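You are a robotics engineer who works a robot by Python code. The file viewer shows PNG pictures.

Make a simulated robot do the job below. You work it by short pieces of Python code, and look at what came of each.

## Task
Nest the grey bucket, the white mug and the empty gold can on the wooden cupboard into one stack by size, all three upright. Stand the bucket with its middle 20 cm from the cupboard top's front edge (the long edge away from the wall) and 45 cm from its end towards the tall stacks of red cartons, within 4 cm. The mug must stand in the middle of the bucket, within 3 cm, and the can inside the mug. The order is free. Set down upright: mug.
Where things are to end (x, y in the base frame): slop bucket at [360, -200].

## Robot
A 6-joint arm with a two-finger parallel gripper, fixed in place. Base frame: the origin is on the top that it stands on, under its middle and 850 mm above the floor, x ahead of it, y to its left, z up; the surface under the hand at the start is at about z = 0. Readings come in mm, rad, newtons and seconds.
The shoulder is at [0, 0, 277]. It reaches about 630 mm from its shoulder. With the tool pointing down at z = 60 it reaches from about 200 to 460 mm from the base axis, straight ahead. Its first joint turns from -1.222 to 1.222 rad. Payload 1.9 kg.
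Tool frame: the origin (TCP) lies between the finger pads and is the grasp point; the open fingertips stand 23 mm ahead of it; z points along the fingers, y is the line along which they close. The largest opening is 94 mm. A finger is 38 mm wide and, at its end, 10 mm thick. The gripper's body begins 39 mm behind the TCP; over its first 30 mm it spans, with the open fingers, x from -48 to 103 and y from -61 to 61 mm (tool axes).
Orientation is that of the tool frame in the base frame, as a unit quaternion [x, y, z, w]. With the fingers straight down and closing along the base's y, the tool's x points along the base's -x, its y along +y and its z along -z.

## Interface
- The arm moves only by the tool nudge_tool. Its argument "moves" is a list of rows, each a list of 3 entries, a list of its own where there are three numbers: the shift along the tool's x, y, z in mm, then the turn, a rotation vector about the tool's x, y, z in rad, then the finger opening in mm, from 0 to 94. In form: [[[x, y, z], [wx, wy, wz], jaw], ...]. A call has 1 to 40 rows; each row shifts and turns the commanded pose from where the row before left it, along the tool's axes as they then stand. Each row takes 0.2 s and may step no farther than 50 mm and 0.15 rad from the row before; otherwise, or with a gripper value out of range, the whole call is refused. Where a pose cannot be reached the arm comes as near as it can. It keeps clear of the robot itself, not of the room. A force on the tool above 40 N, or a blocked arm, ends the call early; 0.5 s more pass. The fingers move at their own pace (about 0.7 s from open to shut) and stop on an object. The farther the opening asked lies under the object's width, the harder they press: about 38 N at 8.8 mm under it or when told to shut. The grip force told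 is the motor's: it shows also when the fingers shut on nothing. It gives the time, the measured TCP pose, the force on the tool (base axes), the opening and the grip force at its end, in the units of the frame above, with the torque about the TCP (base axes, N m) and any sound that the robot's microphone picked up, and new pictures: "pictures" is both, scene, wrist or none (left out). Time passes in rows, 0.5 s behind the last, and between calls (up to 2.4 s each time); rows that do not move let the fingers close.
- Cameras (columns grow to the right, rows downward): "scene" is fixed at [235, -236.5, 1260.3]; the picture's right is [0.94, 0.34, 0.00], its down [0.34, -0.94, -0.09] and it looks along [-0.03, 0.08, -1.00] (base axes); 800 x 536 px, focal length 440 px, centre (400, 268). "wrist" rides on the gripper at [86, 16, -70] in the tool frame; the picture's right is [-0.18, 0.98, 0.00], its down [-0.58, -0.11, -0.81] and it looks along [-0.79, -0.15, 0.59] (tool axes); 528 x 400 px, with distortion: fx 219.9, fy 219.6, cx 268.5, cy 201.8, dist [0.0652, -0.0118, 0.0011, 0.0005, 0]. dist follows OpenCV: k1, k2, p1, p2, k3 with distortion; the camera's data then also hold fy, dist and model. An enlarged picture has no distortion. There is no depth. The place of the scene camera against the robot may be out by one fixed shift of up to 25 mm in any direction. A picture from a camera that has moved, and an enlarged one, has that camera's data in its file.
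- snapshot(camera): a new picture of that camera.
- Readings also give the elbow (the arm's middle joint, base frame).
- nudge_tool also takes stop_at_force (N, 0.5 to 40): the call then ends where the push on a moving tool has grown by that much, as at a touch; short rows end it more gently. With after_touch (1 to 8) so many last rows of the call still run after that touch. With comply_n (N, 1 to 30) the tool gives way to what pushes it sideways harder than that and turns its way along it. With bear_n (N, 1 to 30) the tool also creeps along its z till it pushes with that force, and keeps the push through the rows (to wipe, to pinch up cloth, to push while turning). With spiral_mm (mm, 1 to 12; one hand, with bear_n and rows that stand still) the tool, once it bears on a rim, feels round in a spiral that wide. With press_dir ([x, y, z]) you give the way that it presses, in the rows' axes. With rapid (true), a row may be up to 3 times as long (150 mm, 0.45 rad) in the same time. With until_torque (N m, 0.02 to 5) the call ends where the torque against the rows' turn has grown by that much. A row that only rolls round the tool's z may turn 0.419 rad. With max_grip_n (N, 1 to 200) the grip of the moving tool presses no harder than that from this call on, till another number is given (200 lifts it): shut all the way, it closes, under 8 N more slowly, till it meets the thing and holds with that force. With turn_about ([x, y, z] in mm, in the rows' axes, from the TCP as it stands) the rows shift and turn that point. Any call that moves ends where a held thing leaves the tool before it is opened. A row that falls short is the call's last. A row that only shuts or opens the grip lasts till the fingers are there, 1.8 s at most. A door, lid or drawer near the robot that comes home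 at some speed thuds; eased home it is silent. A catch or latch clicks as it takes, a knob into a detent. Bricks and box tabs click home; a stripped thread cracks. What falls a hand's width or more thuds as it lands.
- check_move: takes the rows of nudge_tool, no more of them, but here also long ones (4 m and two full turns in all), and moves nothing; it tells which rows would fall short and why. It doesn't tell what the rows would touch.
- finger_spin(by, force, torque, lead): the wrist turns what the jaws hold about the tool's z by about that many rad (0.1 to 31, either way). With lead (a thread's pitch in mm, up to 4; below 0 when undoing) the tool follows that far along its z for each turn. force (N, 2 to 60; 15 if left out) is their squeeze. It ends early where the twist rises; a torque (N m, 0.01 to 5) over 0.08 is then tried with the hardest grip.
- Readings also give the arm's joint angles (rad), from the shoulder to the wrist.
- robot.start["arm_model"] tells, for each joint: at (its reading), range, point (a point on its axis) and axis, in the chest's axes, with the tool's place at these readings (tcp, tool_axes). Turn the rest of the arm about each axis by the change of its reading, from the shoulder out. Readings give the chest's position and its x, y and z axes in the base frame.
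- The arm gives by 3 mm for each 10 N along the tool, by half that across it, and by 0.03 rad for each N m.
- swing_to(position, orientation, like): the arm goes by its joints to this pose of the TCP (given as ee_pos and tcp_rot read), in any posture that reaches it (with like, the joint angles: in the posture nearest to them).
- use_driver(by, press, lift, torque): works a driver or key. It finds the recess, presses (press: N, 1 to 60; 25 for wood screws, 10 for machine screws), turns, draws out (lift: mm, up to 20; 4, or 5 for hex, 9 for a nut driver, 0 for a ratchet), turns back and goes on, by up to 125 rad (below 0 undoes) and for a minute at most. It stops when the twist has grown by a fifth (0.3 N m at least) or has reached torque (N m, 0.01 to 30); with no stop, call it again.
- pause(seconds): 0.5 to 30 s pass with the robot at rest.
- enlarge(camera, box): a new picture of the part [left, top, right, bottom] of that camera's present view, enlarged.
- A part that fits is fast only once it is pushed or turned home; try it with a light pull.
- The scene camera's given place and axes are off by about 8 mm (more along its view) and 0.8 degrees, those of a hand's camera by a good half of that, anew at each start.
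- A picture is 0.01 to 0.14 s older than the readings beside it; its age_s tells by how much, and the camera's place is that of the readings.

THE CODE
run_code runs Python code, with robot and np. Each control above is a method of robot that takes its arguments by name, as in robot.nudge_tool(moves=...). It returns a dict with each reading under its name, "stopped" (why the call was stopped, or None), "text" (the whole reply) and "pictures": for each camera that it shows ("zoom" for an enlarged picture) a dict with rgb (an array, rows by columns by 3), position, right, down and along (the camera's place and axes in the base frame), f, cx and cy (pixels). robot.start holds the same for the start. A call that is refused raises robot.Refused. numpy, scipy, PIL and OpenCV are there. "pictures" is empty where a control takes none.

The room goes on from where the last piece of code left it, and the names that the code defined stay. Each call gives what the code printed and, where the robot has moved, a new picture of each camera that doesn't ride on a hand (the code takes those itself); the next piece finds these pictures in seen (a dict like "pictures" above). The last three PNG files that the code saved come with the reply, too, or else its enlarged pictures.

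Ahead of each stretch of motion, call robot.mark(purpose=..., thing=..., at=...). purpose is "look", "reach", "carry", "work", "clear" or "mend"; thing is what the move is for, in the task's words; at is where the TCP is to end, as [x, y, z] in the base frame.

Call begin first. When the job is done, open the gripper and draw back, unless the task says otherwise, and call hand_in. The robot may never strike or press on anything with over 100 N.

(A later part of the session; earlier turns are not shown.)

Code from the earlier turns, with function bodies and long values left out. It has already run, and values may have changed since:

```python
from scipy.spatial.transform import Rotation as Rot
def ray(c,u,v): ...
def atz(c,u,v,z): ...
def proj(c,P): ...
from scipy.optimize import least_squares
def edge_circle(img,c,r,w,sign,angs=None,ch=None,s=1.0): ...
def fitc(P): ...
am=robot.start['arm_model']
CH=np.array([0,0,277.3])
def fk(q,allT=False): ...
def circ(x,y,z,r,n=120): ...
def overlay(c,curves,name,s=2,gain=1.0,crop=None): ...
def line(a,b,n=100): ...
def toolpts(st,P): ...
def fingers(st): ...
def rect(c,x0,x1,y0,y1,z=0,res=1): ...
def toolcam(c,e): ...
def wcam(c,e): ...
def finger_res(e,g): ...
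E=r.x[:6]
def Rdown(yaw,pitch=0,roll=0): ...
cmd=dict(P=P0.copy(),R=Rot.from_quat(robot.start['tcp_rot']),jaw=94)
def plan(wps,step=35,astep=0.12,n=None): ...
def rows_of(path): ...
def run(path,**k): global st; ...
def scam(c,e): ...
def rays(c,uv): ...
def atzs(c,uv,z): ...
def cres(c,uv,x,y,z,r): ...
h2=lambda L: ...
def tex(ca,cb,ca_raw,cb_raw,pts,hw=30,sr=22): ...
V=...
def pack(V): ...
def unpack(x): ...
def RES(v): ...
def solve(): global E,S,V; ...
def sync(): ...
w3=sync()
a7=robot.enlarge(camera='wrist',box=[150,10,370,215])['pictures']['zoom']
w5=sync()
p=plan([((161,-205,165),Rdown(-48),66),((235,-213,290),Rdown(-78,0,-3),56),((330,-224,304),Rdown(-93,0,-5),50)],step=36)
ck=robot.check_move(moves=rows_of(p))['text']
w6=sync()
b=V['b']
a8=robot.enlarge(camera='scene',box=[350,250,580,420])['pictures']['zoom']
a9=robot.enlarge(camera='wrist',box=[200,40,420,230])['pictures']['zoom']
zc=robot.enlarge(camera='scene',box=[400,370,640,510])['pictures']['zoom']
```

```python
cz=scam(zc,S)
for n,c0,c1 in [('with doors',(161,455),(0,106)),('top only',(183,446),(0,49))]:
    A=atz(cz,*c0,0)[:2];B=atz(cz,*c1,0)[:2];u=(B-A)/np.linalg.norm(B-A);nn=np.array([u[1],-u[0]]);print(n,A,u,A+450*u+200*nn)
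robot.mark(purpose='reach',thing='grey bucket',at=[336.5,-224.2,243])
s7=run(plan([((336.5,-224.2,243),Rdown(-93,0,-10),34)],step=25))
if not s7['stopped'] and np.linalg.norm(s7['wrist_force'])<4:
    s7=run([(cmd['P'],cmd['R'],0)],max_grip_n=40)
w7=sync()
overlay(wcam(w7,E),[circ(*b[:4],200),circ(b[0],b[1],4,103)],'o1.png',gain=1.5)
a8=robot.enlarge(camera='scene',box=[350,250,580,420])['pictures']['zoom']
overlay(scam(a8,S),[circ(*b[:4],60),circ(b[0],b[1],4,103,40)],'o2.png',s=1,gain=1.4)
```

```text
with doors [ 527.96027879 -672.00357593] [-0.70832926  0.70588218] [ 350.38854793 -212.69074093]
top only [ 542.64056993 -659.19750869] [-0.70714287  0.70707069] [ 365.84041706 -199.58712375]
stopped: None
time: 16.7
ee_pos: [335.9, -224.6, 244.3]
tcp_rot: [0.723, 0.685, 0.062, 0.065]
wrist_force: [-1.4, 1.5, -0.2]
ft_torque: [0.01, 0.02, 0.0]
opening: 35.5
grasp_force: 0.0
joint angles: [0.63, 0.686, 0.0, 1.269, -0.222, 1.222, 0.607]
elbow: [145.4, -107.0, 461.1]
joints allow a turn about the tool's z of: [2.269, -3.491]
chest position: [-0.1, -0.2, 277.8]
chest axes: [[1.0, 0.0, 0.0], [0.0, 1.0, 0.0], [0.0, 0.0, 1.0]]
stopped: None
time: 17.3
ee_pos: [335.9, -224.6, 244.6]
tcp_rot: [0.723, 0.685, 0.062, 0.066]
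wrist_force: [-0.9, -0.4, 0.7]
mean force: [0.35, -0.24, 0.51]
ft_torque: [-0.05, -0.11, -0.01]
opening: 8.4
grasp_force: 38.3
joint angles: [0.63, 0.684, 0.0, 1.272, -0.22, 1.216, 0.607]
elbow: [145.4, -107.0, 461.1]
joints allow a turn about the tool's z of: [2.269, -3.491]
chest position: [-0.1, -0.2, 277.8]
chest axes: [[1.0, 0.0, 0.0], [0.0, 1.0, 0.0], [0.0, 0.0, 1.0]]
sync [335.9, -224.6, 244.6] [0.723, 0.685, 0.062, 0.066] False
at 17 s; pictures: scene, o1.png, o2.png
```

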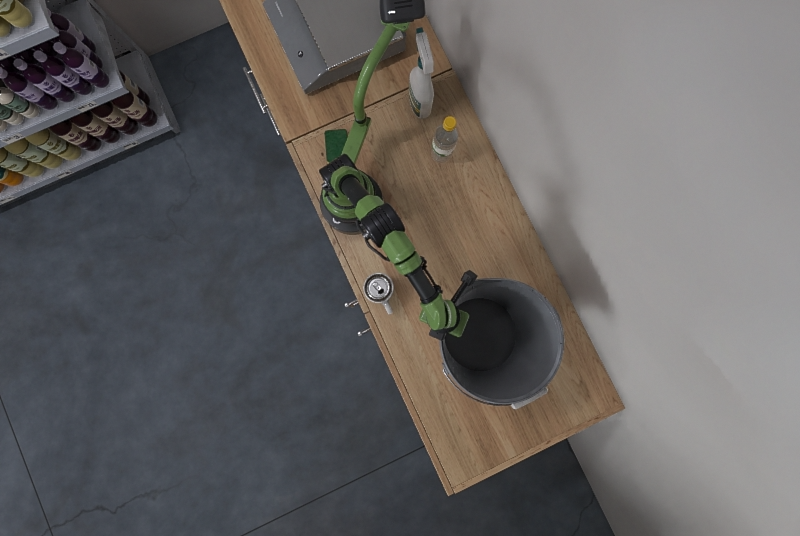

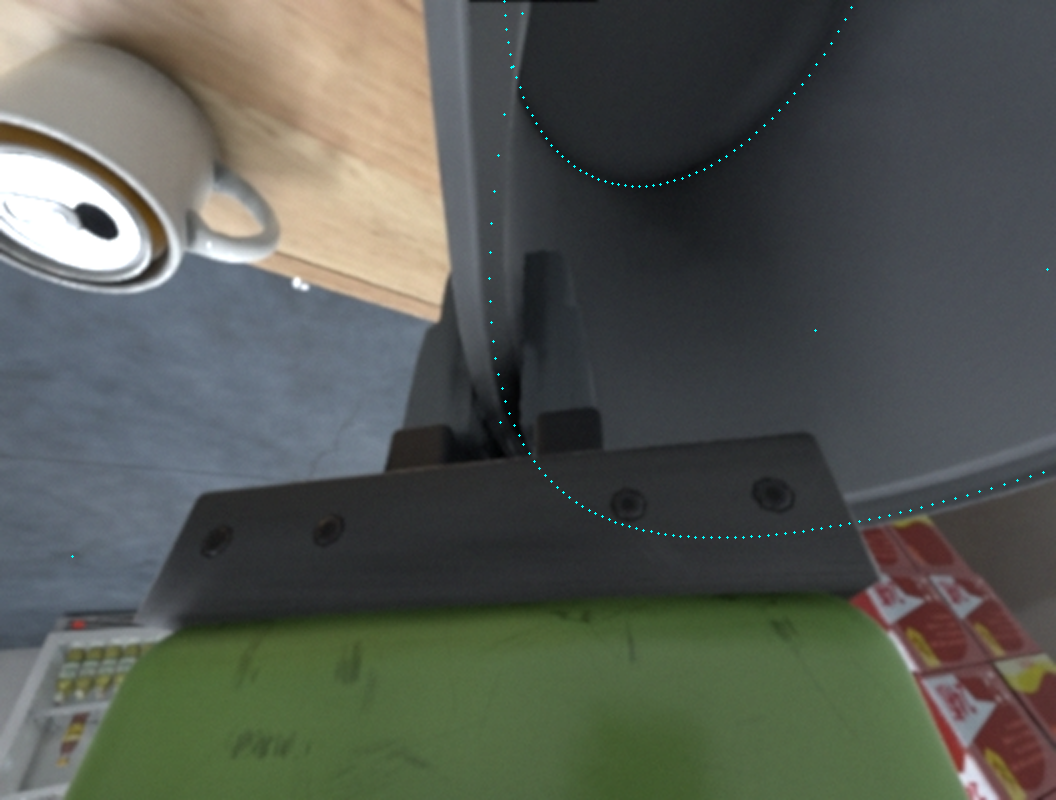

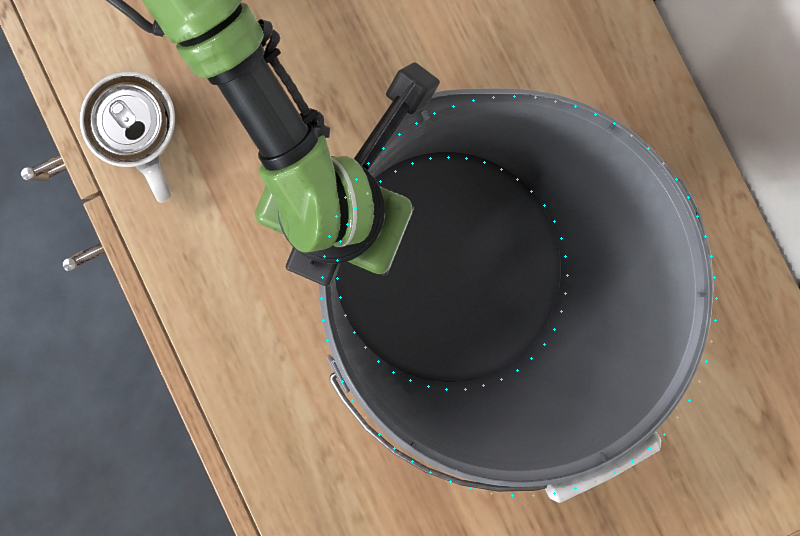

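```python
def bucket_fit(guess,zf=4,zr=259,angs=np.arange(-70,45,3)):
    z=robot.enlarge(camera='scene',box=[350,230,580,420])['pictures']['zoom'];c=scam(z,S);out=[]
    for zz,r,kw in ((zf,102.6,dict(sign=1,angs=np.arange(-90,130,4))),(zr,140.7,dict(sign=1,ch=[1,0,-1],angs=np.r_[angs,np.arange(90,150,3)]))):
        g=np.array(guess,float)
        for w in (12,5):
            uv=proj(c,[*g,zz])[0];rp=np.linalg.norm(proj(c,circ(*g,zz,r))-uv,axis=1).mean()
            P=atzs(c,edge_circle(z['rgb'],uv,rp,w,**kw),zz)
            q=least_squares(lambda x:np.hypot(*(P[:,:2]-x).T)-r,g,loss='soft_l1',f_scale=.7);g=q.x
        print('z',zz,g.round(1),np.median(abs(q.fun)).round(2));out.append(circ(*g,zz,r,50))
    overlay(c,out,'o2.png',s=1,gain=1.5)
bucket_fit((471.5,-226.5))
robot.mark(purpose='carry',thing='grey bucket',at=[227.5,-198,244.5])
s8=run(plan([((333,-224,260),Rdown(-93,0,-10.5)),((290,-214,268),Rdown(-93,0,-11))],step=14))
w8=sync()
overlay(w8,[],'o1.png',gain=1.5)
bucket_fit((425,-216),zf=24,zr=280)
```

```text
z 4 [ 470.5 -227.1] 1.06
z 259 [ 468.4 -226.2] 0.76
stopped: None
time: 19.4
ee_pos: [291.0, -211.6, 267.6]
tcp_rot: [0.723, 0.685, 0.065, 0.063]
wrist_force: [0.4, -0.5, -4.3]
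ft_torque: [0.06, 0.52, 0.02]
opening: 8.1
grasp_force: 38.2
joint angles: [0.682, 0.483, 0.0, 1.517, -0.19, 1.175, 0.557]
elbow: [111.0, -86.4, 492.7]
joints allow a turn about the tool's z of: [2.443, -3.491]
chest position: [-0.1, -0.2, 277.8]
chest axes: [[1.0, 0.0, 0.0], [0.0, 1.0, 0.0], [0.0, 0.0, 1.0]]
sync [291.0, -211.6, 267.6] [0.723, 0.685, 0.065, 0.063] False
z 24 [ 413.4 -211.4] 2.04
z 280 [ 416.6 -214.8] 0.9
at 19 s; pictures: scene, o1.png, o2.png
```

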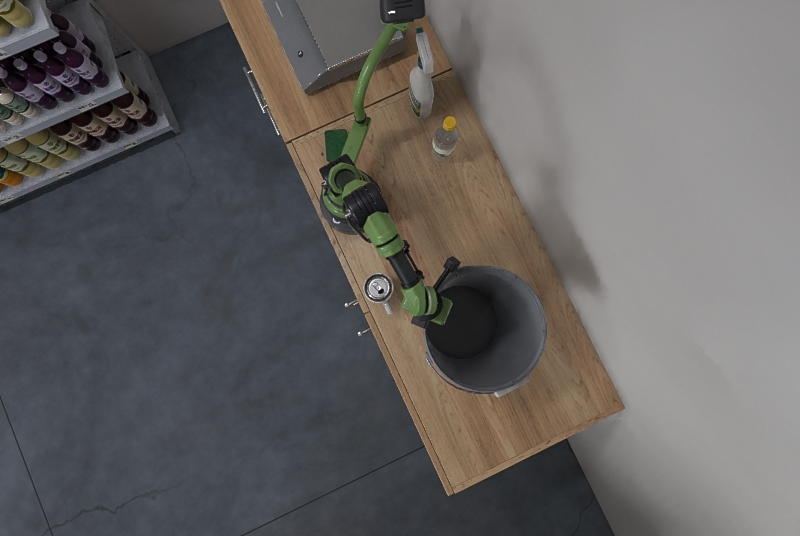

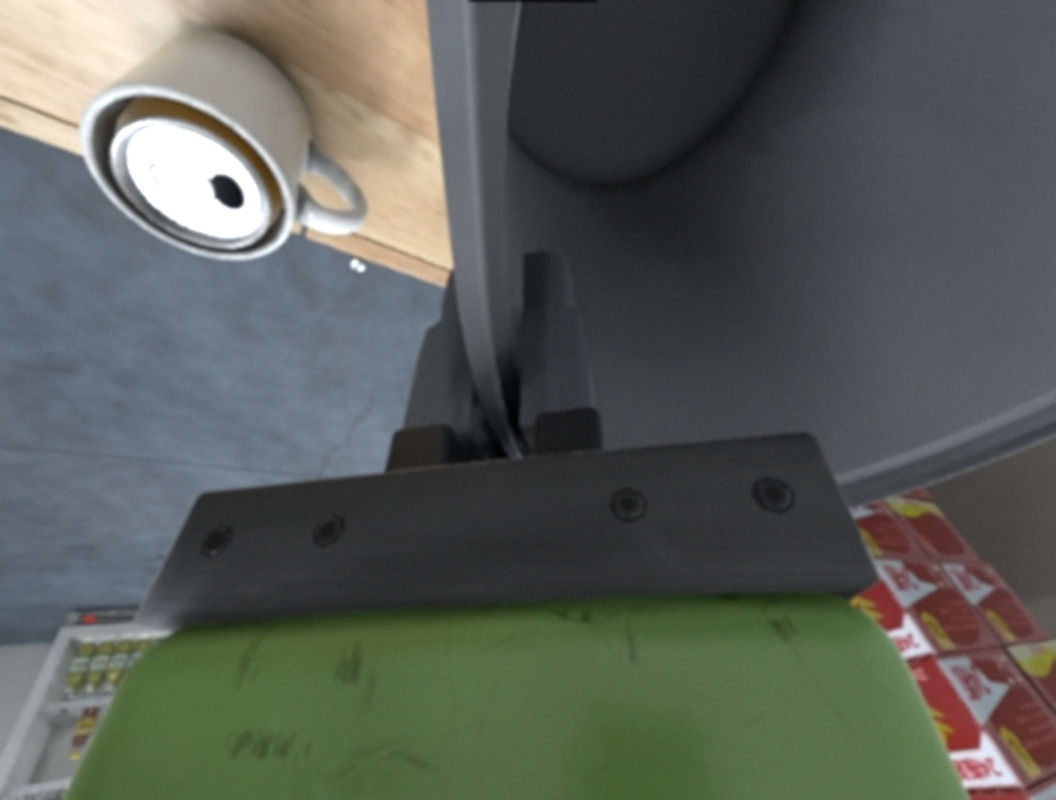

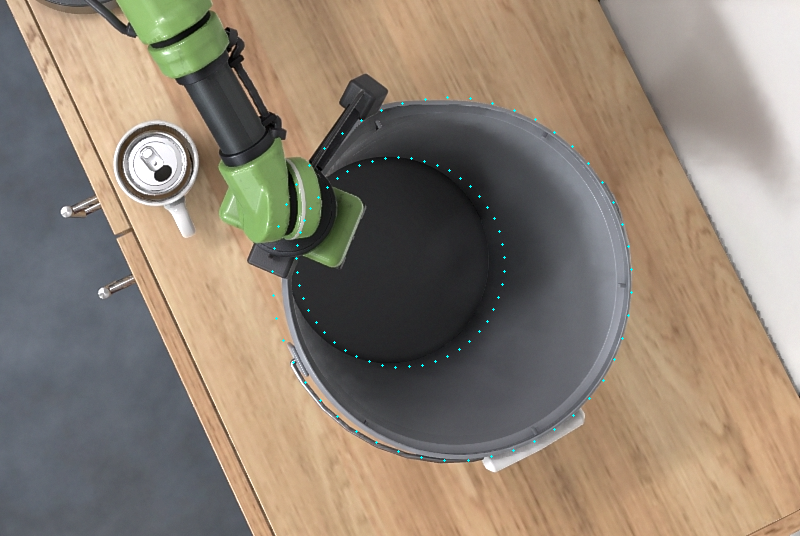

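```python
robot.mark(purpose='carry',thing='grey bucket',at=[228.5,-197.5,244.5])
p=plan([((250,-202,265),Rdown(-93,0,-15.5)),((230,-198,257),Rdown(-93,0,-15.8)),((228.5,-197.5,248),Rdown(-93,0,-15.8))],step=13)
ck=robot.check_move(moves=rows_of(p))['text'];print(ck)
if 'every row' in ck:
    s9=run(p)
w9=sync()
overlay(w9,[],'o1.png',gain=1.5)
bucket_fit((362,-200),zf=7,zr=262)
```

```text
every row is in reach
stopped: None
time: 22.2
ee_pos: [229.3, -200.5, 246.6]
tcp_rot: [0.717, 0.682, 0.096, 0.105]
wrist_force: [0.6, -0.5, -3.6]
ft_torque: [0.08, 0.6, -0.01]
opening: 8.2
grasp_force: 37.8
joint angles: [0.824, 0.288, 0.0, 1.97, 0.094, 0.81, 0.368]
elbow: [65.7, -68.0, 518.8]
joints allow a turn about the tool's z of: [2.618, -3.316]
chest position: [-0.1, -0.2, 277.8]
chest axes: [[1.0, 0.0, 0.0], [0.0, 1.0, 0.0], [0.0, 0.0, 1.0]]
sync [229.3, -200.5, 246.6] [0.717, 0.682, 0.096, 0.105] False
z 7 [ 369.8 -203.5] 0.87
z 262 [ 364.4 -201.6] 0.7
at 22 s; pictures: scene, o1.png, o2.png
```

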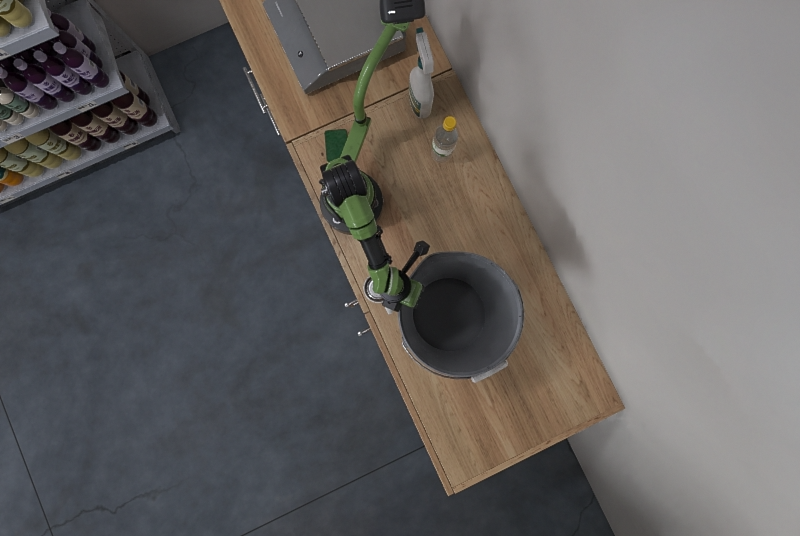

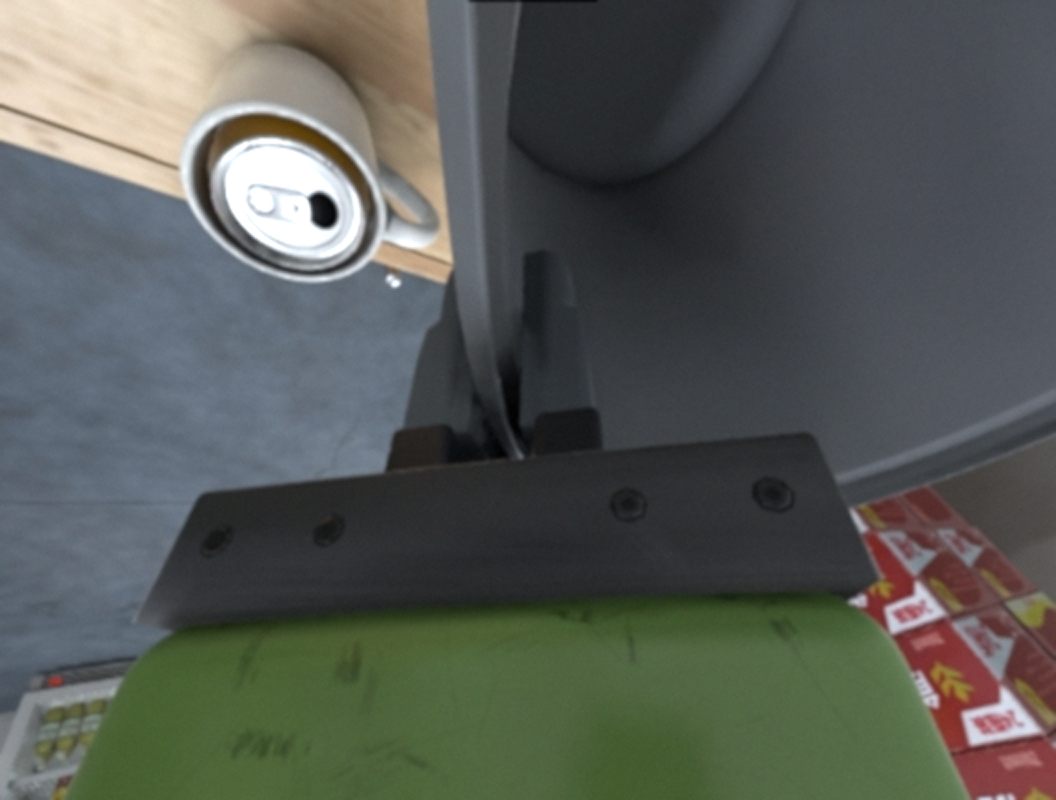

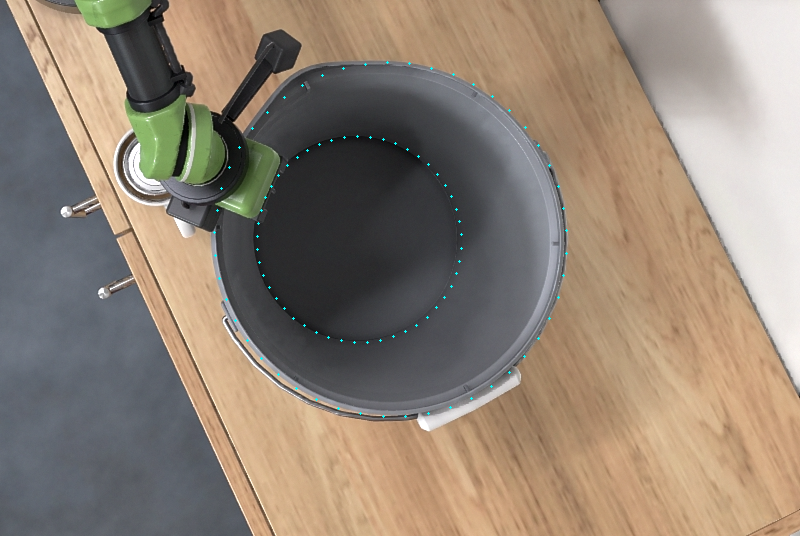

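```python
robot.mark(purpose='carry',thing='grey bucket',at=[228.5,-200,243])
s10=run(plan([((228.5,-200,243),Rdown(-93,0,-15))],n=2))
robot.mark(purpose='clear',thing='grey bucket',at=[218,-200,300])
s10=run([(cmd['P'],cmd['R'],20),(cmd['P'],cmd['R'],42)])
w10=sync()
overlay(w10,[],'o1.png',gain=1.5)
bucket_fit((364,-201))
```

```text
stopped: None
time: 22.9
ee_pos: [228.3, -200.3, 243.9]
tcp_rot: [0.72, 0.682, 0.086, 0.095]
wrist_force: [-1.4, 0.1, -4.1]
ft_torque: [0.08, 0.54, 0.05]
opening: 8.2
grasp_force: 38.3
joint angles: [0.813, 0.297, 0.0, 1.967, 0.058, 0.817, 0.407]
elbow: [67.9, -72.8, 518.4]
joints allow a turn about the tool's z of: [2.618, -3.316]
chest position: [-0.1, -0.2, 277.8]
chest axes: [[1.0, 0.0, 0.0], [0.0, 1.0, 0.0], [0.0, 0.0, 1.0]]
stopped: None
time: 24.5
ee_pos: [227.8, -199.6, 244.9]
tcp_rot: [0.72, 0.682, 0.086, 0.093]
wrist_force: [-0.1, -0.4, -0.1]
mean force: [-0.06, 0.01, -0.17]
ft_torque: [0.01, -0.01, 0.03]
opening: 42.1
grasp_force: 0.0
joint angles: [0.813, 0.3, 0.0, 1.962, 0.051, 0.824, 0.408]
elbow: [67.9, -72.8, 518.4]
joints allow a turn about the tool's z of: [2.618, -3.316]
chest position: [-0.1, -0.2, 277.8]
chest axes: [[1.0, 0.0, 0.0], [0.0, 1.0, 0.0], [0.0, 0.0, 1.0]]
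sync [227.8, -199.6, 244.9] [0.72, 0.682, 0.086, 0.093] False
z 4 [ 362.4 -202.7] 0.86
z 259 [ 361.8 -202.1] 0.81
at 24 s; pictures: scene, o1.png, o2.png
```

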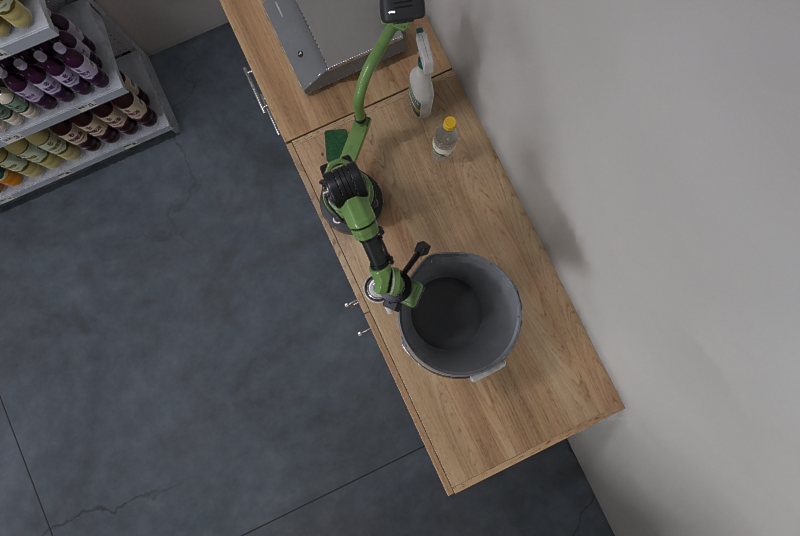

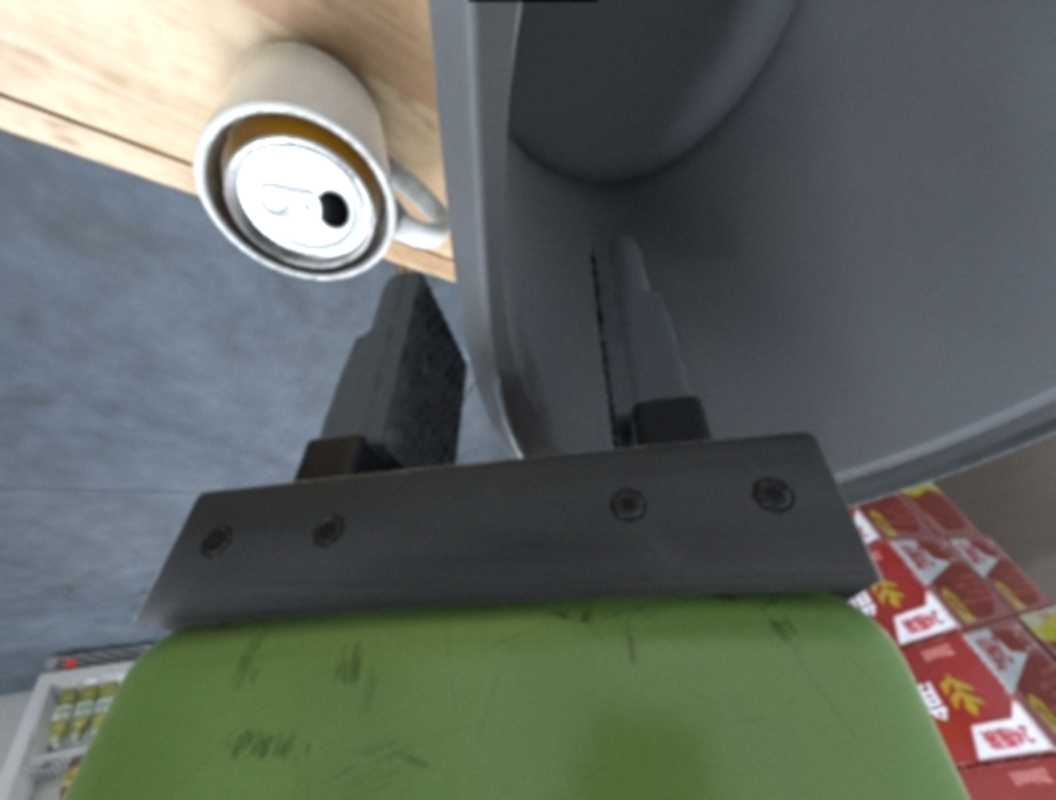

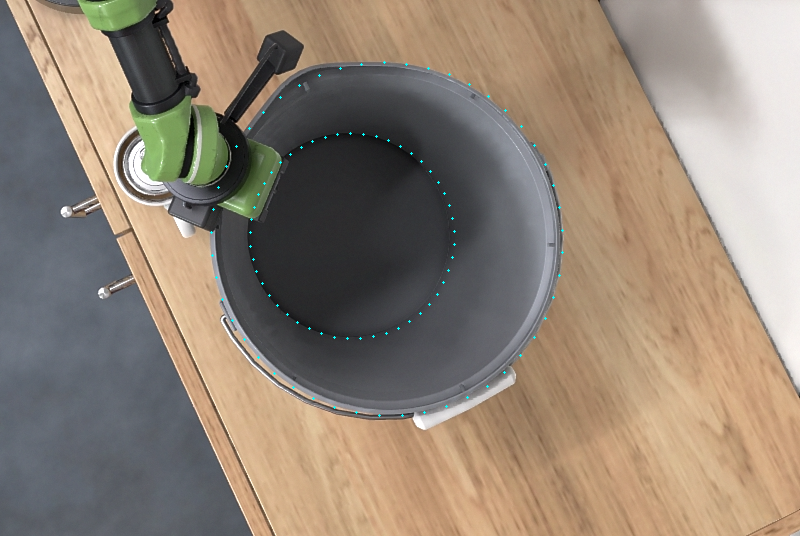

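```python
zz=robot.enlarge(camera='scene',box=[350,230,580,420])['pictures']['zoom']
Rt=Rot.from_quat(s10['tcp_rot']);Pt=np.array(s10['ee_pos'])
for uv in [(283,30),(302,45),(296,68),(265,38),(256,58)]:
    print([Rt.inv().apply(atz(scam(zz,S),*uv,z)-Pt).round(0) for z in (310,330)])
B=np.array([362.2,-202.3])
def box(x0,x1,y0,y1,z0,z1,n=5): return np.stack(np.meshgrid(np.linspace(x0,x1,n),np.linspace(y0,y1,n),np.linspace(z0,z1,2*n)),-1).reshape(-1,3)
from scipy.spatial import cKDTree
bp=[]
for z in np.arange(0,261,2.):
    a=np.radians(np.arange(0,360,1.));sp=14*np.clip((z-190)/70,0,1)*np.clip(1-abs(np.degrees(a)-136)/28,0,1)
    for r in (np.interp(z,[0,246,250,260],[102,132,135,137]),np.interp(z,[0,235,240,260],[105,135,139,142])):
        bp.append(np.c_[B[0]+(r+sp)*np.cos(a),B[1]+(r+sp)*np.sin(a),np.full(len(a),z)])
a=np.radians(np.arange(222,400,1.))
for z in range(215,250,5): bp.append(np.c_[B[0]+149*np.cos(a),B[1]+149*np.sin(a),np.full(len(a),z)]);bp.append([[B[0]+144*np.cos(np.radians(196)),B[1]+144*np.sin(np.radians(196)),z]])
tree=cKDTree(np.vstack(bp))
def ik(P,R,q0):
    idx=[0,1,3,4,5,6]
    def f(x):
        q=np.zeros(7);q[idx]=x;p,r=fk(q);return np.r_[p-P,200*(Rot.from_matrix(r).inv()*R).as_rotvec()]
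    r=least_squares(f,np.array(q0)[idx]);q=np.zeros(7);q[idx]=r.x;return q,np.linalg.norm(r.fun)
def clear(path,q,held=None):
    for P,R,j in path:
        q,err=ik(P,R,q);_,_,Ts=fk(q,True);h=max(j,79 if held is not None else 0)/2
        pt=lambda i:(Ts[i]@np.r_[np.array(am['point'][i])+CH,1])[:3]
        d=lambda X:tree.query(np.atleast_2d(X))[0].min();t=lambda X:P+R.apply(X)
        o=dict(fing=d(t(np.vstack([box(-21,21,h,h+14,-39,23),box(-21,21,-h-14,-h,-39,23)]))),body=d(t(np.vstack([box(-26,26,-46,46,-100,-39),box(-48,-26,-16,16,-95,-50)]))),
          cam=d(t([90,19,-76]))-20,ring=d(t(line([0,0,-105],[0,0,-167],8)))-37,j6=d(pt(5)+25*Ts[4][:3,:3]@np.array(am['axis'][5]))-32,fore=d(line(pt(4),pt(5),20))-36,elb=d(line(pt(1),pt(3),20))-52)
        if held is not None:o['mug']=d(t(held))
        print(P.round(0),q[[0,1,3,4,5,6]].round(2),round(err,1),{k:int(v) for k,v in o.items()})
    return q
YM=-28
pA=plan([((216,-199,292),Rdown(-91,0,-11),44),((172,-203,298),Rdown(-68,0,-4),58),((145,-205,260),Rdown(-38),76),((143,-205,205),Rdown(YM),92),((149,-204.6,142),Rdown(YM),94)],step=28)
q=clear(pA,s10['joint angles']);print(robot.check_move(moves=rows_of(pA))['text'])
save=dict(cmd);cmd.update(P=pA[-1][0],R=pA[-1][1],jaw=94)
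pB=plan([((154,-204.4,118),),((157.5,-204.3,74),)],step=15);q=clear(pB,q)
cmd.update(P=pB[-1][0],R=pB[-1][1],jaw=0)
hd=np.radians(-46);mugw=np.vstack([circ(157.5,-204.3,z,40,40) for z in range(0,101,10)]+[[157.5+r*np.cos(hd+da),-204.3+r*np.sin(hd+da),z] for r in(50,60,76) for da in(-.1,.1) for z in range(20,90,10)])
held=cmd['R'].inv().apply(mugw-cmd['P'])
WC=[((153,-203,115),),((145,-200,190),),((145,-200,300),),((165,-198,350),),((225,-195,358),),((290,-192,352),),((335,-196,305),),((363,-203,240),),((367.5,-205,190),)]
pC=plan(WC,step=28);q=clear(pC,q,held)
cmd.update(P=pC[-1][0],R=pC[-1][1],jaw=0)
pD=plan([((367.5,-205,78),)],step=28);q=clear(pD,q,held)
cmd.update(save)
allp=(pA+pB+pC+pD);print(robot.check_move(moves=rows_of(allp[1::2]+[allp[-1]]))['text'])
```

```text
[array([118.,  10., -65.]), array([114.,  15., -84.])]
[array([113.,  28., -60.]), array([109.,  32., -80.])]
[array([ 94.,  30., -60.]), array([ 91.,  35., -79.])]
[array([107.,   0., -68.]), array([103.,   5., -87.])]
[array([ 89.,  -0., -68.]), array([ 87.,   5., -87.])]
[ 225. -199.  266.] [ 0.81  0.26  1.9  -0.04  0.96  0.41] 0.0 {'fing': 14, 'body': 44, 'cam': 64, 'ring': 73, 'j6': 129, 'fore': 135, 'elb': 204}
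[ 217. -199.  291.] [ 0.82  0.22  1.82 -0.14  1.14  0.37] 0.0 {'fing': 20, 'body': 69, 'cam': 90, 'ring': 98, 'j6': 154, 'fore': 161, 'elb': 206}
[ 207. -199.  295.] [ 0.84  0.21  1.81 -0.18  1.21  0.25] 0.0 {'fing': 16, 'body': 75, 'cam': 96, 'ring': 104, 'j6': 159, 'fore': 167, 'elb': 207}
[ 193. -201.  297.] [ 0.87  0.19  1.81 -0.22  1.26  0.11] 0.0 {'fing': 17, 'body': 78, 'cam': 104, 'ring': 109, 'j6': 162, 'fore': 171, 'elb': 208}
[ 180. -202.  298.] [ 0.9   0.18  1.82 -0.27  1.3  -0.03] 0.0 {'fing': 18, 'body': 80, 'cam': 114, 'ring': 113, 'j6': 164, 'fore': 175, 'elb': 208}
[ 170. -203.  298.] [ 0.91  0.17  1.83 -0.3   1.33 -0.16] 0.0 {'fing': 17, 'body': 79, 'cam': 123, 'ring': 116, 'j6': 165, 'fore': 177, 'elb': 209}
[ 162. -204.  294.] [ 0.93  0.16  1.86 -0.31  1.31 -0.28] 0.0 {'fing': 15, 'body': 76, 'cam': 130, 'ring': 115, 'j6': 162, 'fore': 175, 'elb': 209}
[ 155. -204.  287.] [ 0.95  0.16  1.9  -0.31  1.27 -0.39] 0.0 {'fing': 15, 'body': 69, 'cam': 135, 'ring': 111, 'j6': 156, 'fore': 170, 'elb': 209}
[ 149. -205.  276.] [ 0.95  0.17  1.94 -0.31  1.21 -0.49] 0.0 {'fing': 21, 'body': 60, 'cam': 139, 'ring': 104, 'j6': 147, 'fore': 161, 'elb': 209}
[ 146. -205.  264.] [ 0.96  0.18  1.99 -0.3   1.13 -0.57] 0.0 {'fing': 27, 'body': 50, 'cam': 141, 'ring': 95, 'j6': 135, 'fore': 150, 'elb': 209}
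[ 144. -205.  244.] [ 0.96  0.22  2.05 -0.27  1.01 -0.63] 0.0 {'fing': 30, 'body': 37, 'cam': 138, 'ring': 80, 'j6': 117, 'fore': 133, 'elb': 207}
[ 143. -205.  213.] [ 0.96  0.3   2.13 -0.22  0.84 -0.67] 0.0 {'fing': 34, 'body': 28, 'cam': 134, 'ring': 59, 'j6': 89, 'fore': 106, 'elb': 203}
[ 144. -205.  185.] [ 0.96  0.38  2.18 -0.18  0.68 -0.65] 0.0 {'fing': 40, 'body': 27, 'cam': 132, 'ring': 45, 'j6': 66, 'fore': 84, 'elb': 197}
[ 147. -205.  158.] [ 0.95  0.47  2.2  -0.14  0.54 -0.6 ] 0.0 {'fing': 43, 'body': 24, 'cam': 131, 'ring': 36, 'j6': 43, 'fore': 62, 'elb': 188}
[ 149. -205.  142.] [ 0.94  0.54  2.21 -0.12  0.46 -0.57] 0.0 {'fing': 42, 'body': 24, 'cam': 131, 'ring': 34, 'j6': 31, 'fore': 50, 'elb': 181}
every row is in reach
[ 151. -205.  134.] [ 0.94  0.57  2.21 -0.11  0.42 -0.55] 0.0 {'fing': 41, 'body': 25, 'cam': 131, 'ring': 32, 'j6': 26, 'fore': 44, 'elb': 178}
[ 154. -204.  121.] [ 0.93  0.62  2.2  -0.09  0.37 -0.53] 0.0 {'fing': 41, 'body': 26, 'cam': 132, 'ring': 29, 'j6': 18, 'fore': 36, 'elb': 171}
[ 155. -204.  108.] [ 0.92  0.67  2.2  -0.08  0.31 -0.51] 0.0 {'fing': 41, 'body': 26, 'cam': 133, 'ring': 28, 'j6': 15, 'fore': 30, 'elb': 164}
[ 156. -204.   95.] [ 0.92  0.72  2.19 -0.06  0.26 -0.49] 0.0 {'fing': 41, 'body': 26, 'cam': 133, 'ring': 26, 'j6': 14, 'fore': 27, 'elb': 156}
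[ 157. -204.   82.] [ 0.91  0.78  2.19 -0.05  0.21 -0.48] 0.0 {'fing': 42, 'body': 27, 'cam': 134, 'ring': 26, 'j6': 16, 'fore': 27, 'elb': 147}
[ 157. -204.   74.] [ 0.91  0.81  2.18 -0.04  0.18 -0.47] 0.0 {'fing': 43, 'body': 28, 'cam': 135, 'ring': 27, 'j6': 17, 'fore': 28, 'elb': 142}
[ 156. -204.   91.] [ 0.92  0.74  2.2  -0.06  0.23 -0.49] 0.0 {'fing': 44, 'body': 28, 'cam': 135, 'ring': 27, 'j6': 16, 'fore': 28, 'elb': 153, 'mug': 39}
[ 153. -203.  118.] [ 0.93  0.63  2.21 -0.09  0.35 -0.52] 0.0 {'fing': 44, 'body': 27, 'cam': 134, 'ring': 30, 'j6': 19, 'fore': 36, 'elb': 170, 'mug': 38}
[ 149. -201.  146.] [ 0.93  0.52  2.22 -0.12  0.47 -0.57] 0.0 {'fing': 44, 'body': 24, 'cam': 132, 'ring': 34, 'j6': 34, 'fore': 52, 'elb': 183, 'mug': 37}
[ 146. -200.  174.] [ 0.94  0.41  2.21 -0.16  0.61 -0.61] 0.0 {'fing': 44, 'body': 24, 'cam': 131, 'ring': 39, 'j6': 56, 'fore': 74, 'elb': 194, 'mug': 37}
[ 145. -200.  202.] [ 0.94  0.32  2.16 -0.2   0.76 -0.65] 0.0 {'fing': 38, 'body': 25, 'cam': 133, 'ring': 51, 'j6': 79, 'fore': 96, 'elb': 201, 'mug': 23}
[ 145. -200.  230.] [ 0.94  0.24  2.1  -0.25  0.93 -0.7 ] 0.0 {'fing': 36, 'body': 32, 'cam': 139, 'ring': 69, 'j6': 104, 'fore': 120, 'elb': 206, 'mug': 22}
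[ 145. -200.  259.] [ 0.94  0.18  2.03 -0.3   1.09 -0.75] 0.0 {'fing': 36, 'body': 50, 'cam': 149, 'ring': 90, 'j6': 130, 'fore': 145, 'elb': 209, 'mug': 21}
[ 145. -200.  286.] [ 0.94  0.13  1.94 -0.35  1.26 -0.8 ] 0.0 {'fing': 36, 'body': 73, 'cam': 163, 'ring': 114, 'j6': 156, 'fore': 171, 'elb': 210, 'mug': 22}
[ 147. -200.  315.] [ 0.94  0.1   1.83 -0.41  1.43 -0.86] 0.0 {'fing': 46, 'body': 99, 'cam': 179, 'ring': 138, 'j6': 183, 'fore': 197, 'elb': 211, 'mug': 22}
[ 159. -199.  344.] [ 0.9   0.11  1.68 -0.48  1.62 -0.89] 0.0 {'fing': 65, 'body': 124, 'cam': 192, 'ring': 161, 'j6': 209, 'fore': 222, 'elb': 211, 'mug': 23}
[ 177. -197.  353.] [ 0.84  0.14  1.59 -0.51  1.69 -0.87] 0.0 {'fing': 70, 'body': 132, 'cam': 188, 'ring': 166, 'j6': 216, 'fore': 227, 'elb': 209, 'mug': 19}
[ 207. -196.  357.] [ 0.76  0.22  1.46 -0.54  1.75 -0.81] 0.0 {'fing': 74, 'body': 136, 'cam': 176, 'ring': 165, 'j6': 219, 'fore': 228, 'elb': 205, 'mug': 23}
[ 236. -194.  358.] [ 0.69  0.31  1.33 -0.57  1.81 -0.77] 0.0 {'fing': 74, 'body': 136, 'cam': 164, 'ring': 166, 'j6': 222, 'fore': 229, 'elb': 198, 'mug': 23}
[ 266. -193.  356.] [ 0.63  0.41  1.19 -0.6   1.87 -0.74] 0.0 {'fing': 72, 'body': 134, 'cam': 155, 'ring': 167, 'j6': 225, 'fore': 227, 'elb': 188, 'mug': 21}
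[ 292. -192.  352.] [ 0.58  0.51  1.04 -0.63  1.94 -0.72] 0.0 {'fing': 71, 'body': 132, 'cam': 147, 'ring': 170, 'j6': 227, 'fore': 220, 'elb': 176, 'mug': 31}
[ 313. -193.  336.] [ 0.55  0.6   0.96 -0.63  1.93 -0.69] 0.0 {'fing': 66, 'body': 122, 'cam': 132, 'ring': 163, 'j6': 221, 'fore': 205, 'elb': 162, 'mug': 45}
[ 331. -195.  311.] [ 0.53  0.68  0.93 -0.59  1.85 -0.63] 0.0 {'fing': 62, 'body': 107, 'cam': 109, 'ring': 151, 'j6': 205, 'fore': 186, 'elb': 149, 'mug': 58}
[ 345. -198.  287.] [ 0.52  0.76  0.9  -0.56  1.79 -0.59] 0.0 {'fing': 65, 'body': 97, 'cam': 90, 'ring': 141, 'j6': 187, 'fore': 168, 'elb': 136, 'mug': 66}
[ 357. -201.  262.] [ 0.51  0.83  0.89 -0.52  1.71 -0.55] 0.0 {'fing': 70, 'body': 90, 'cam': 72, 'ring': 132, 'j6': 163, 'fore': 150, 'elb': 122, 'mug': 54}
[ 364. -203.  235.] [ 0.51  0.88  0.91 -0.48  1.61 -0.5 ] 0.0 {'fing': 69, 'body': 82, 'cam': 56, 'ring': 119, 'j6': 140, 'fore': 134, 'elb': 111, 'mug': 45}
[ 367. -205.  207.] [ 0.51  0.92  0.96 -0.43  1.49 -0.45] 0.0 {'fing': 64, 'body': 75, 'cam': 44, 'ring': 104, 'j6': 119, 'fore': 118, 'elb': 102, 'mug': 39}
[ 368. -205.  190.] [ 0.51  0.95  0.99 -0.41  1.42 -0.43] 0.0 {'fing': 61, 'body': 73, 'cam': 38, 'ring': 98, 'j6': 108, 'fore': 108, 'elb': 96, 'mug': 36}
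[ 368. -205.  174.] [ 0.51  0.97  1.03 -0.38  1.35 -0.4 ] 0.0 {'fing': 59, 'body': 71, 'cam': 33, 'ring': 93, 'j6': 99, 'fore': 98, 'elb': 91, 'mug': 34}
[ 368. -205.  147.] [ 0.51  1.02  1.06 -0.35  1.25 -0.37] 0.0 {'fing': 56, 'body': 68, 'cam': 26, 'ring': 88, 'j6': 87, 'fore': 83, 'elb': 80, 'mug': 31}
[ 368. -205.  121.] [ 0.51  1.08  1.08 -0.32  1.16 -0.34] 0.0 {'fing': 53, 'body': 64, 'cam': 19, 'ring': 85, 'j6': 79, 'fore': 68, 'elb': 67, 'mug': 28}
[ 368. -205.   94.] [ 0.51  1.14  1.07 -0.29  1.09 -0.31] 0.0 {'fing': 50, 'body': 61, 'cam': 16, 'ring': 82, 'j6': 75, 'fore': 53, 'elb': 52, 'mug': 24}
[ 368. -205.   78.] [ 0.51  1.18  1.06 -0.28  1.05 -0.3 ] 0.0 {'fing': 48, 'body': 59, 'cam': 14, 'ring': 80, 'j6': 73, 'fore': 44, 'elb': 41, 'mug': 22}
every row is in reach
at 24 s; pictures: scene, 070_zoom.png
```

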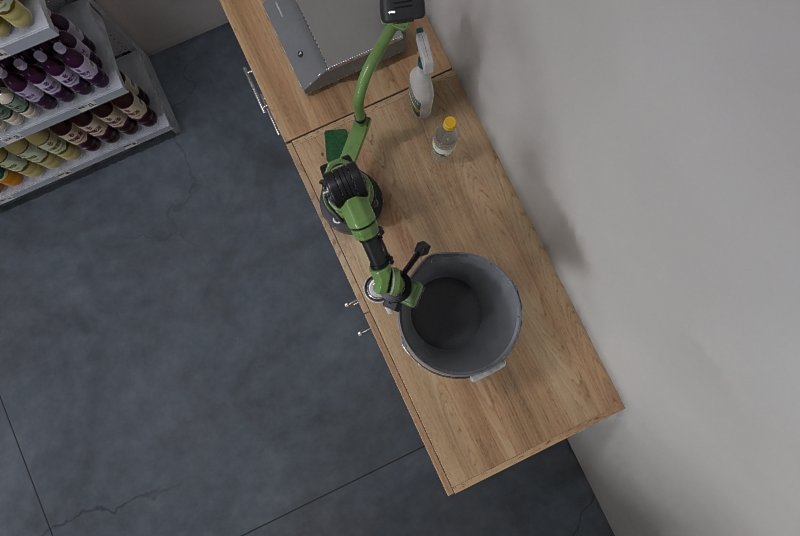

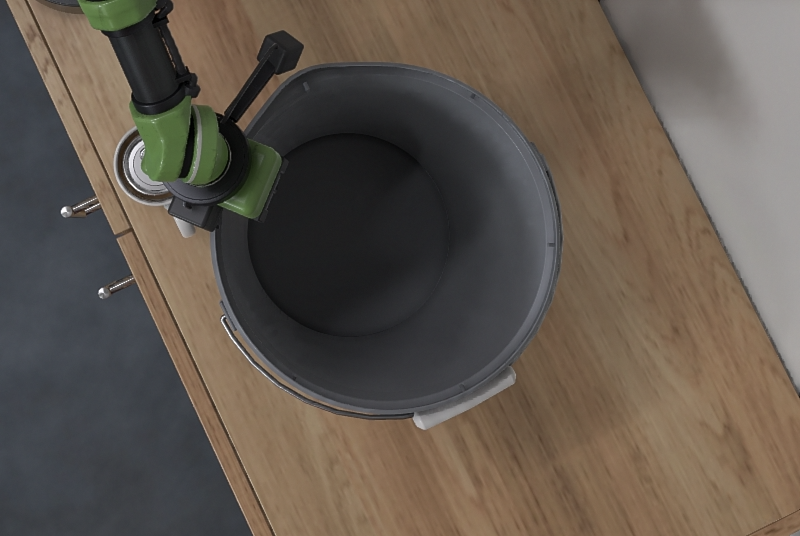

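```python
robot.mark(purpose='reach',thing='white mug',at=[157.5,-204.3,74])
s11=run(pA)
w11=sync()
overlay(wcam(w11,E),[circ(*V['mug'][:4],60),circ(157.5,-204.3,98,29,40)],'o1.png',gain=1.3)
zz=robot.enlarge(camera='scene',box=[335,240,445,345])['pictures']['zoom']
overlay(scam(zz,S),[circ(*B,259,141,200),circ(*B,309,141,100)],'o2.png',s=1,gain=1.4)
```

```text
stopped: None
time: 28.0
ee_pos: [149.8, -204.1, 140.0]
tcp_rot: [0.243, 0.97, 0.001, 0.001]
wrist_force: [1.1, -0.1, -0.1]
ft_torque: [0.02, 0.03, 0.0]
opening: 93.1
grasp_force: 0.1
joint angles: [0.937, 0.541, 0.0, 2.208, -0.106, 0.456, -0.572]
elbow: [90.6, -123.5, 484.7]
joints allow a turn about the tool's z of: [3.491, -2.443]
chest position: [-0.1, -0.2, 277.8]
chest axes: [[1.0, 0.0, 0.0], [0.0, 1.0, 0.0], [0.0, 0.0, 1.0]]
sync [149.8, -204.1, 140.0] [0.243, 0.97, 0.001, 0.001] False
at 28 s; pictures: scene, o1.png, o2.png
```

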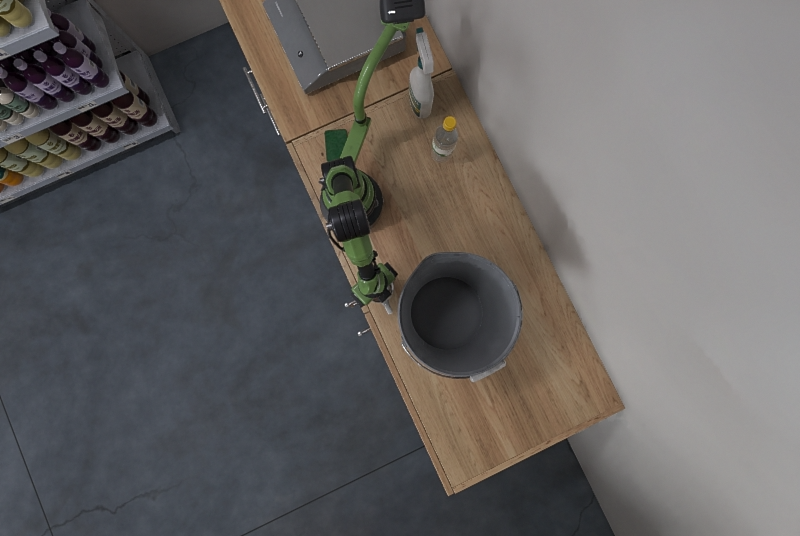

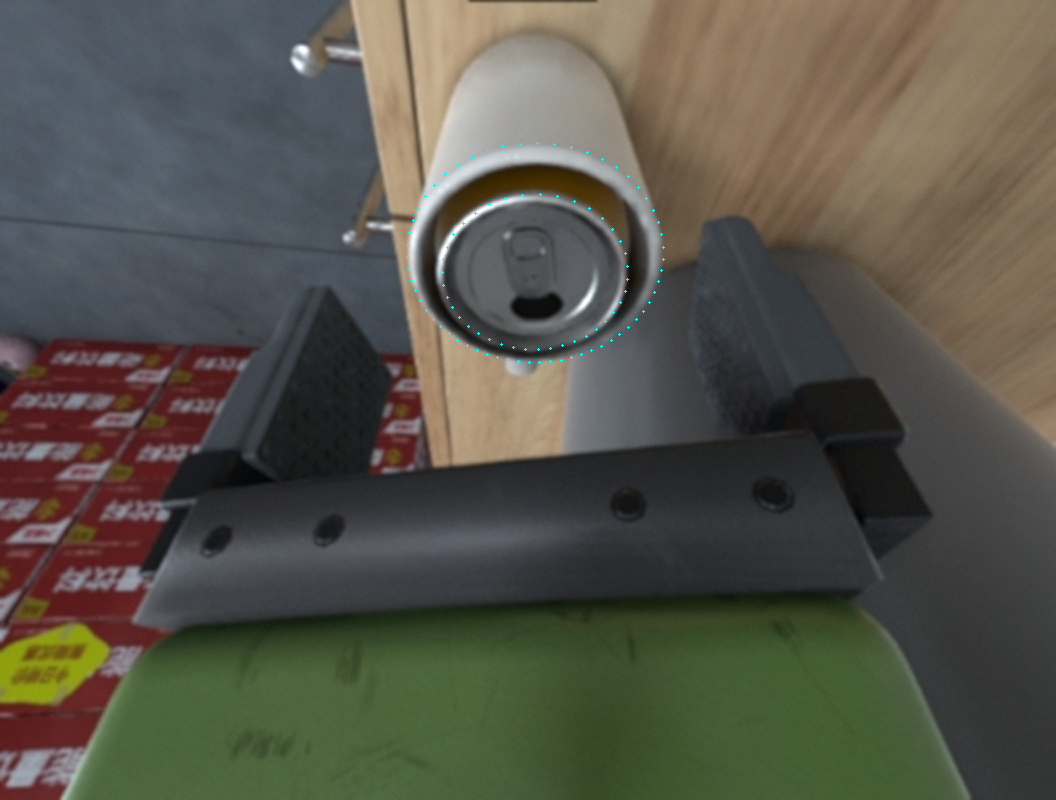

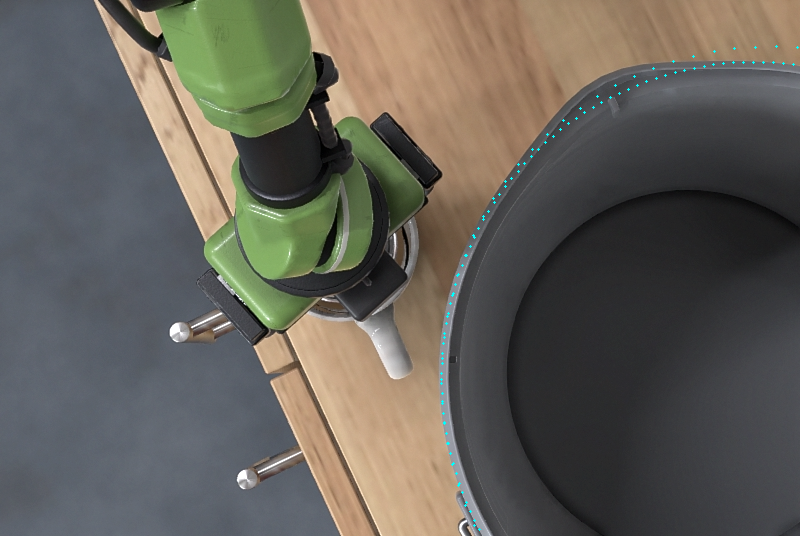

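```python
robot.mark(purpose='reach',thing='white mug',at=[158,-204.8,75])
s12=run(plan([((155.5,-204.3,118),Rdown(YM)),((158,-204.8,75),Rdown(YM))],step=17))
if not s12['stopped'] and np.linalg.norm(s12['wrist_force'])<4:
    s12=run([(cmd['P'],cmd['R'],0)],max_grip_n=32)
w12=sync()
overlay(wcam(w12,E),[circ(*V['mug'][:4],60)],'o1.png',gain=1.3)
```

```text
stopped: None
time: 29.5
ee_pos: [157.3, -203.3, 74.3]
tcp_rot: [0.243, 0.97, 0.001, 0.001]
wrist_force: [0.7, 0.7, 0.8]
ft_torque: [0.01, 0.01, -0.04]
opening: 93.1
grasp_force: 0.0
joint angles: [0.916, 0.805, 0.0, 2.182, -0.021, 0.18, -0.494]
elbow: [122.5, -161.5, 437.2]
joints allow a turn about the tool's z of: [3.491, -2.618]
chest position: [-0.1, -0.2, 277.8]
chest axes: [[1.0, 0.0, 0.0], [0.0, 1.0, 0.0], [0.0, 0.0, 1.0]]
stopped: None
time: 30.5
ee_pos: [157.3, -203.4, 74.3]
tcp_rot: [0.241, 0.971, 0.001, 0.001]
wrist_force: [-0.3, 0.6, -1.1]
mean force: [-0.14, -0.08, 0.28]
ft_torque: [-0.04, -0.01, -0.03]
opening: 79.3
grasp_force: 29.3
joint angles: [0.916, 0.805, 0.0, 2.182, -0.019, 0.18, -0.501]
elbow: [122.5, -161.5, 437.2]
joints allow a turn about the tool's z of: [3.491, -2.618]
chest position: [-0.1, -0.2, 277.8]
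chest axes: [[1.0, 0.0, 0.0], [0.0, 1.0, 0.0], [0.0, 0.0, 1.0]]
sync [157.3, -203.4, 74.3] [0.241, 0.971, 0.001, 0.001] False
at 31 s; pictures: scene, o1.png
```

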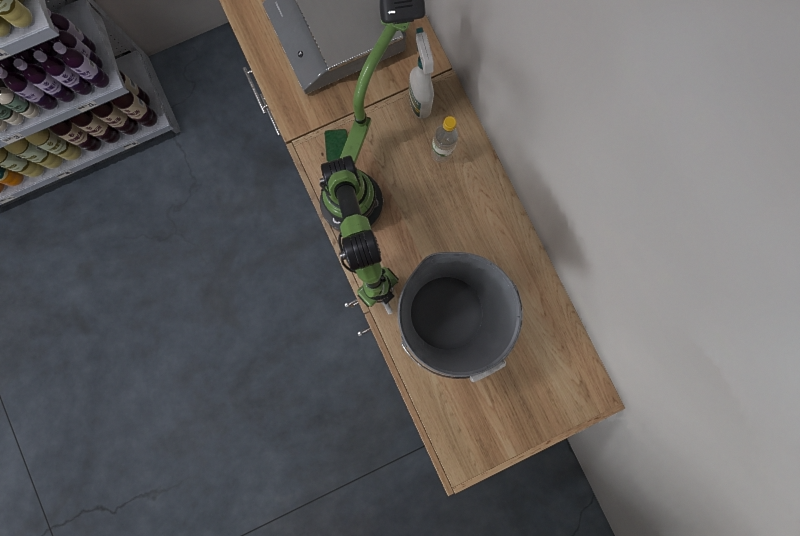

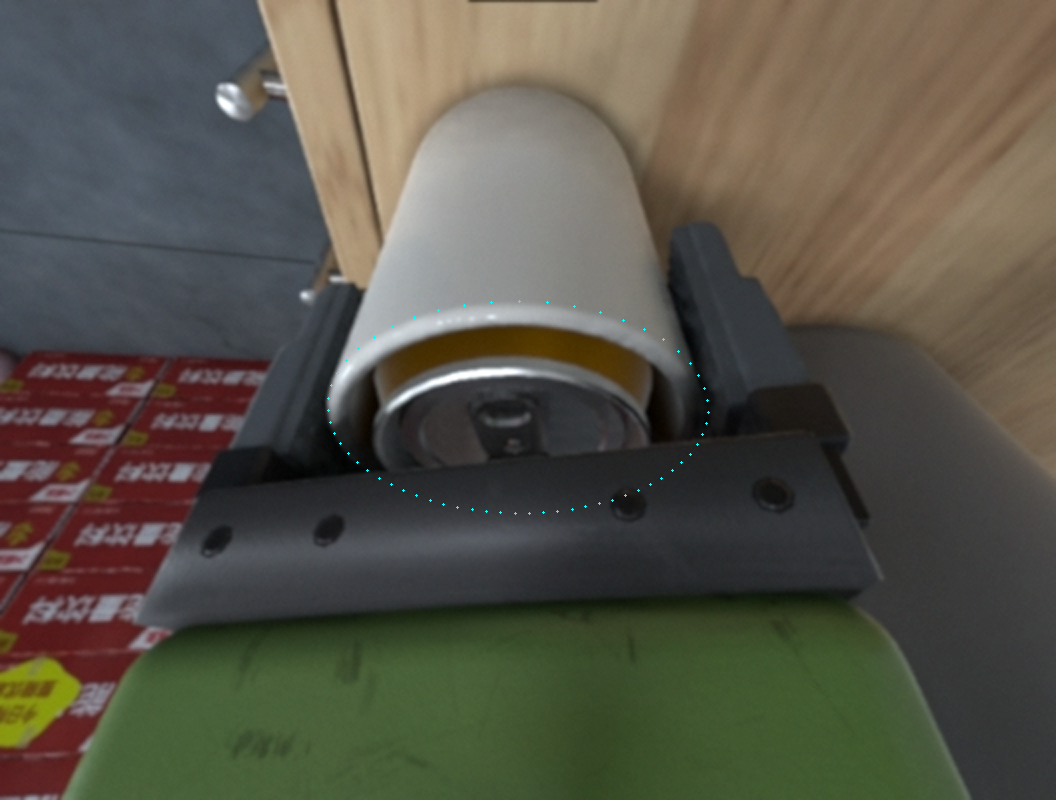

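```python
robot.mark(purpose='carry',thing='white mug',at=[369,-206,78])
RM=Rdown(YM)
WC=[((153,-202.5,115),RM),((147,-200,190),),((147,-200,300),),((165,-198,348),),((225,-195,357),),((290,-192,351),),((335,-196,305),),((363,-203,245),),((369,-206,200),)]
pC=plan(WC,step=30)
ck=robot.check_move(moves=rows_of(pC))['text'];print(ck)
if 'every row' in ck: s13=run(pC)
w13=sync()
overlay(wcam(w13,E),[circ(*B,259,141,200),circ(*B,4,102.6)],'o1.png',gain=1.3)
zz=robot.enlarge(camera='scene',box=[385,240,535,390])['pictures']['zoom']
overlay(scam(zz,S),[circ(*B,259,141,100),circ(*B,st['ee_pos'][2]+78,121,100)],'o2.png',s=1,gain=1.7)
```

```text
every row is in reach
stopped: None
time: 35.3
ee_pos: [369.6, -207.9, 200.4]
tcp_rot: [0.243, 0.97, -0.001, -0.003]
wrist_force: [0.1, 0.3, -3.3]
ft_torque: [-0.01, 0.05, 0.01]
opening: 79.3
grasp_force: 29.6
joint angles: [0.51, 0.956, 0.0, 0.92, -0.442, 1.508, -0.457]
elbow: [196.8, -110.1, 404.6]
joints allow a turn about the tool's z of: [3.316, -2.443]
chest position: [-0.1, -0.2, 277.8]
chest axes: [[1.0, 0.0, 0.0], [0.0, 1.0, 0.0], [0.0, 0.0, 1.0]]
sync [369.6, -207.9, 200.4] [0.243, 0.97, -0.001, -0.003] False
at 35 s; pictures: scene, o1.png, o2.png
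```

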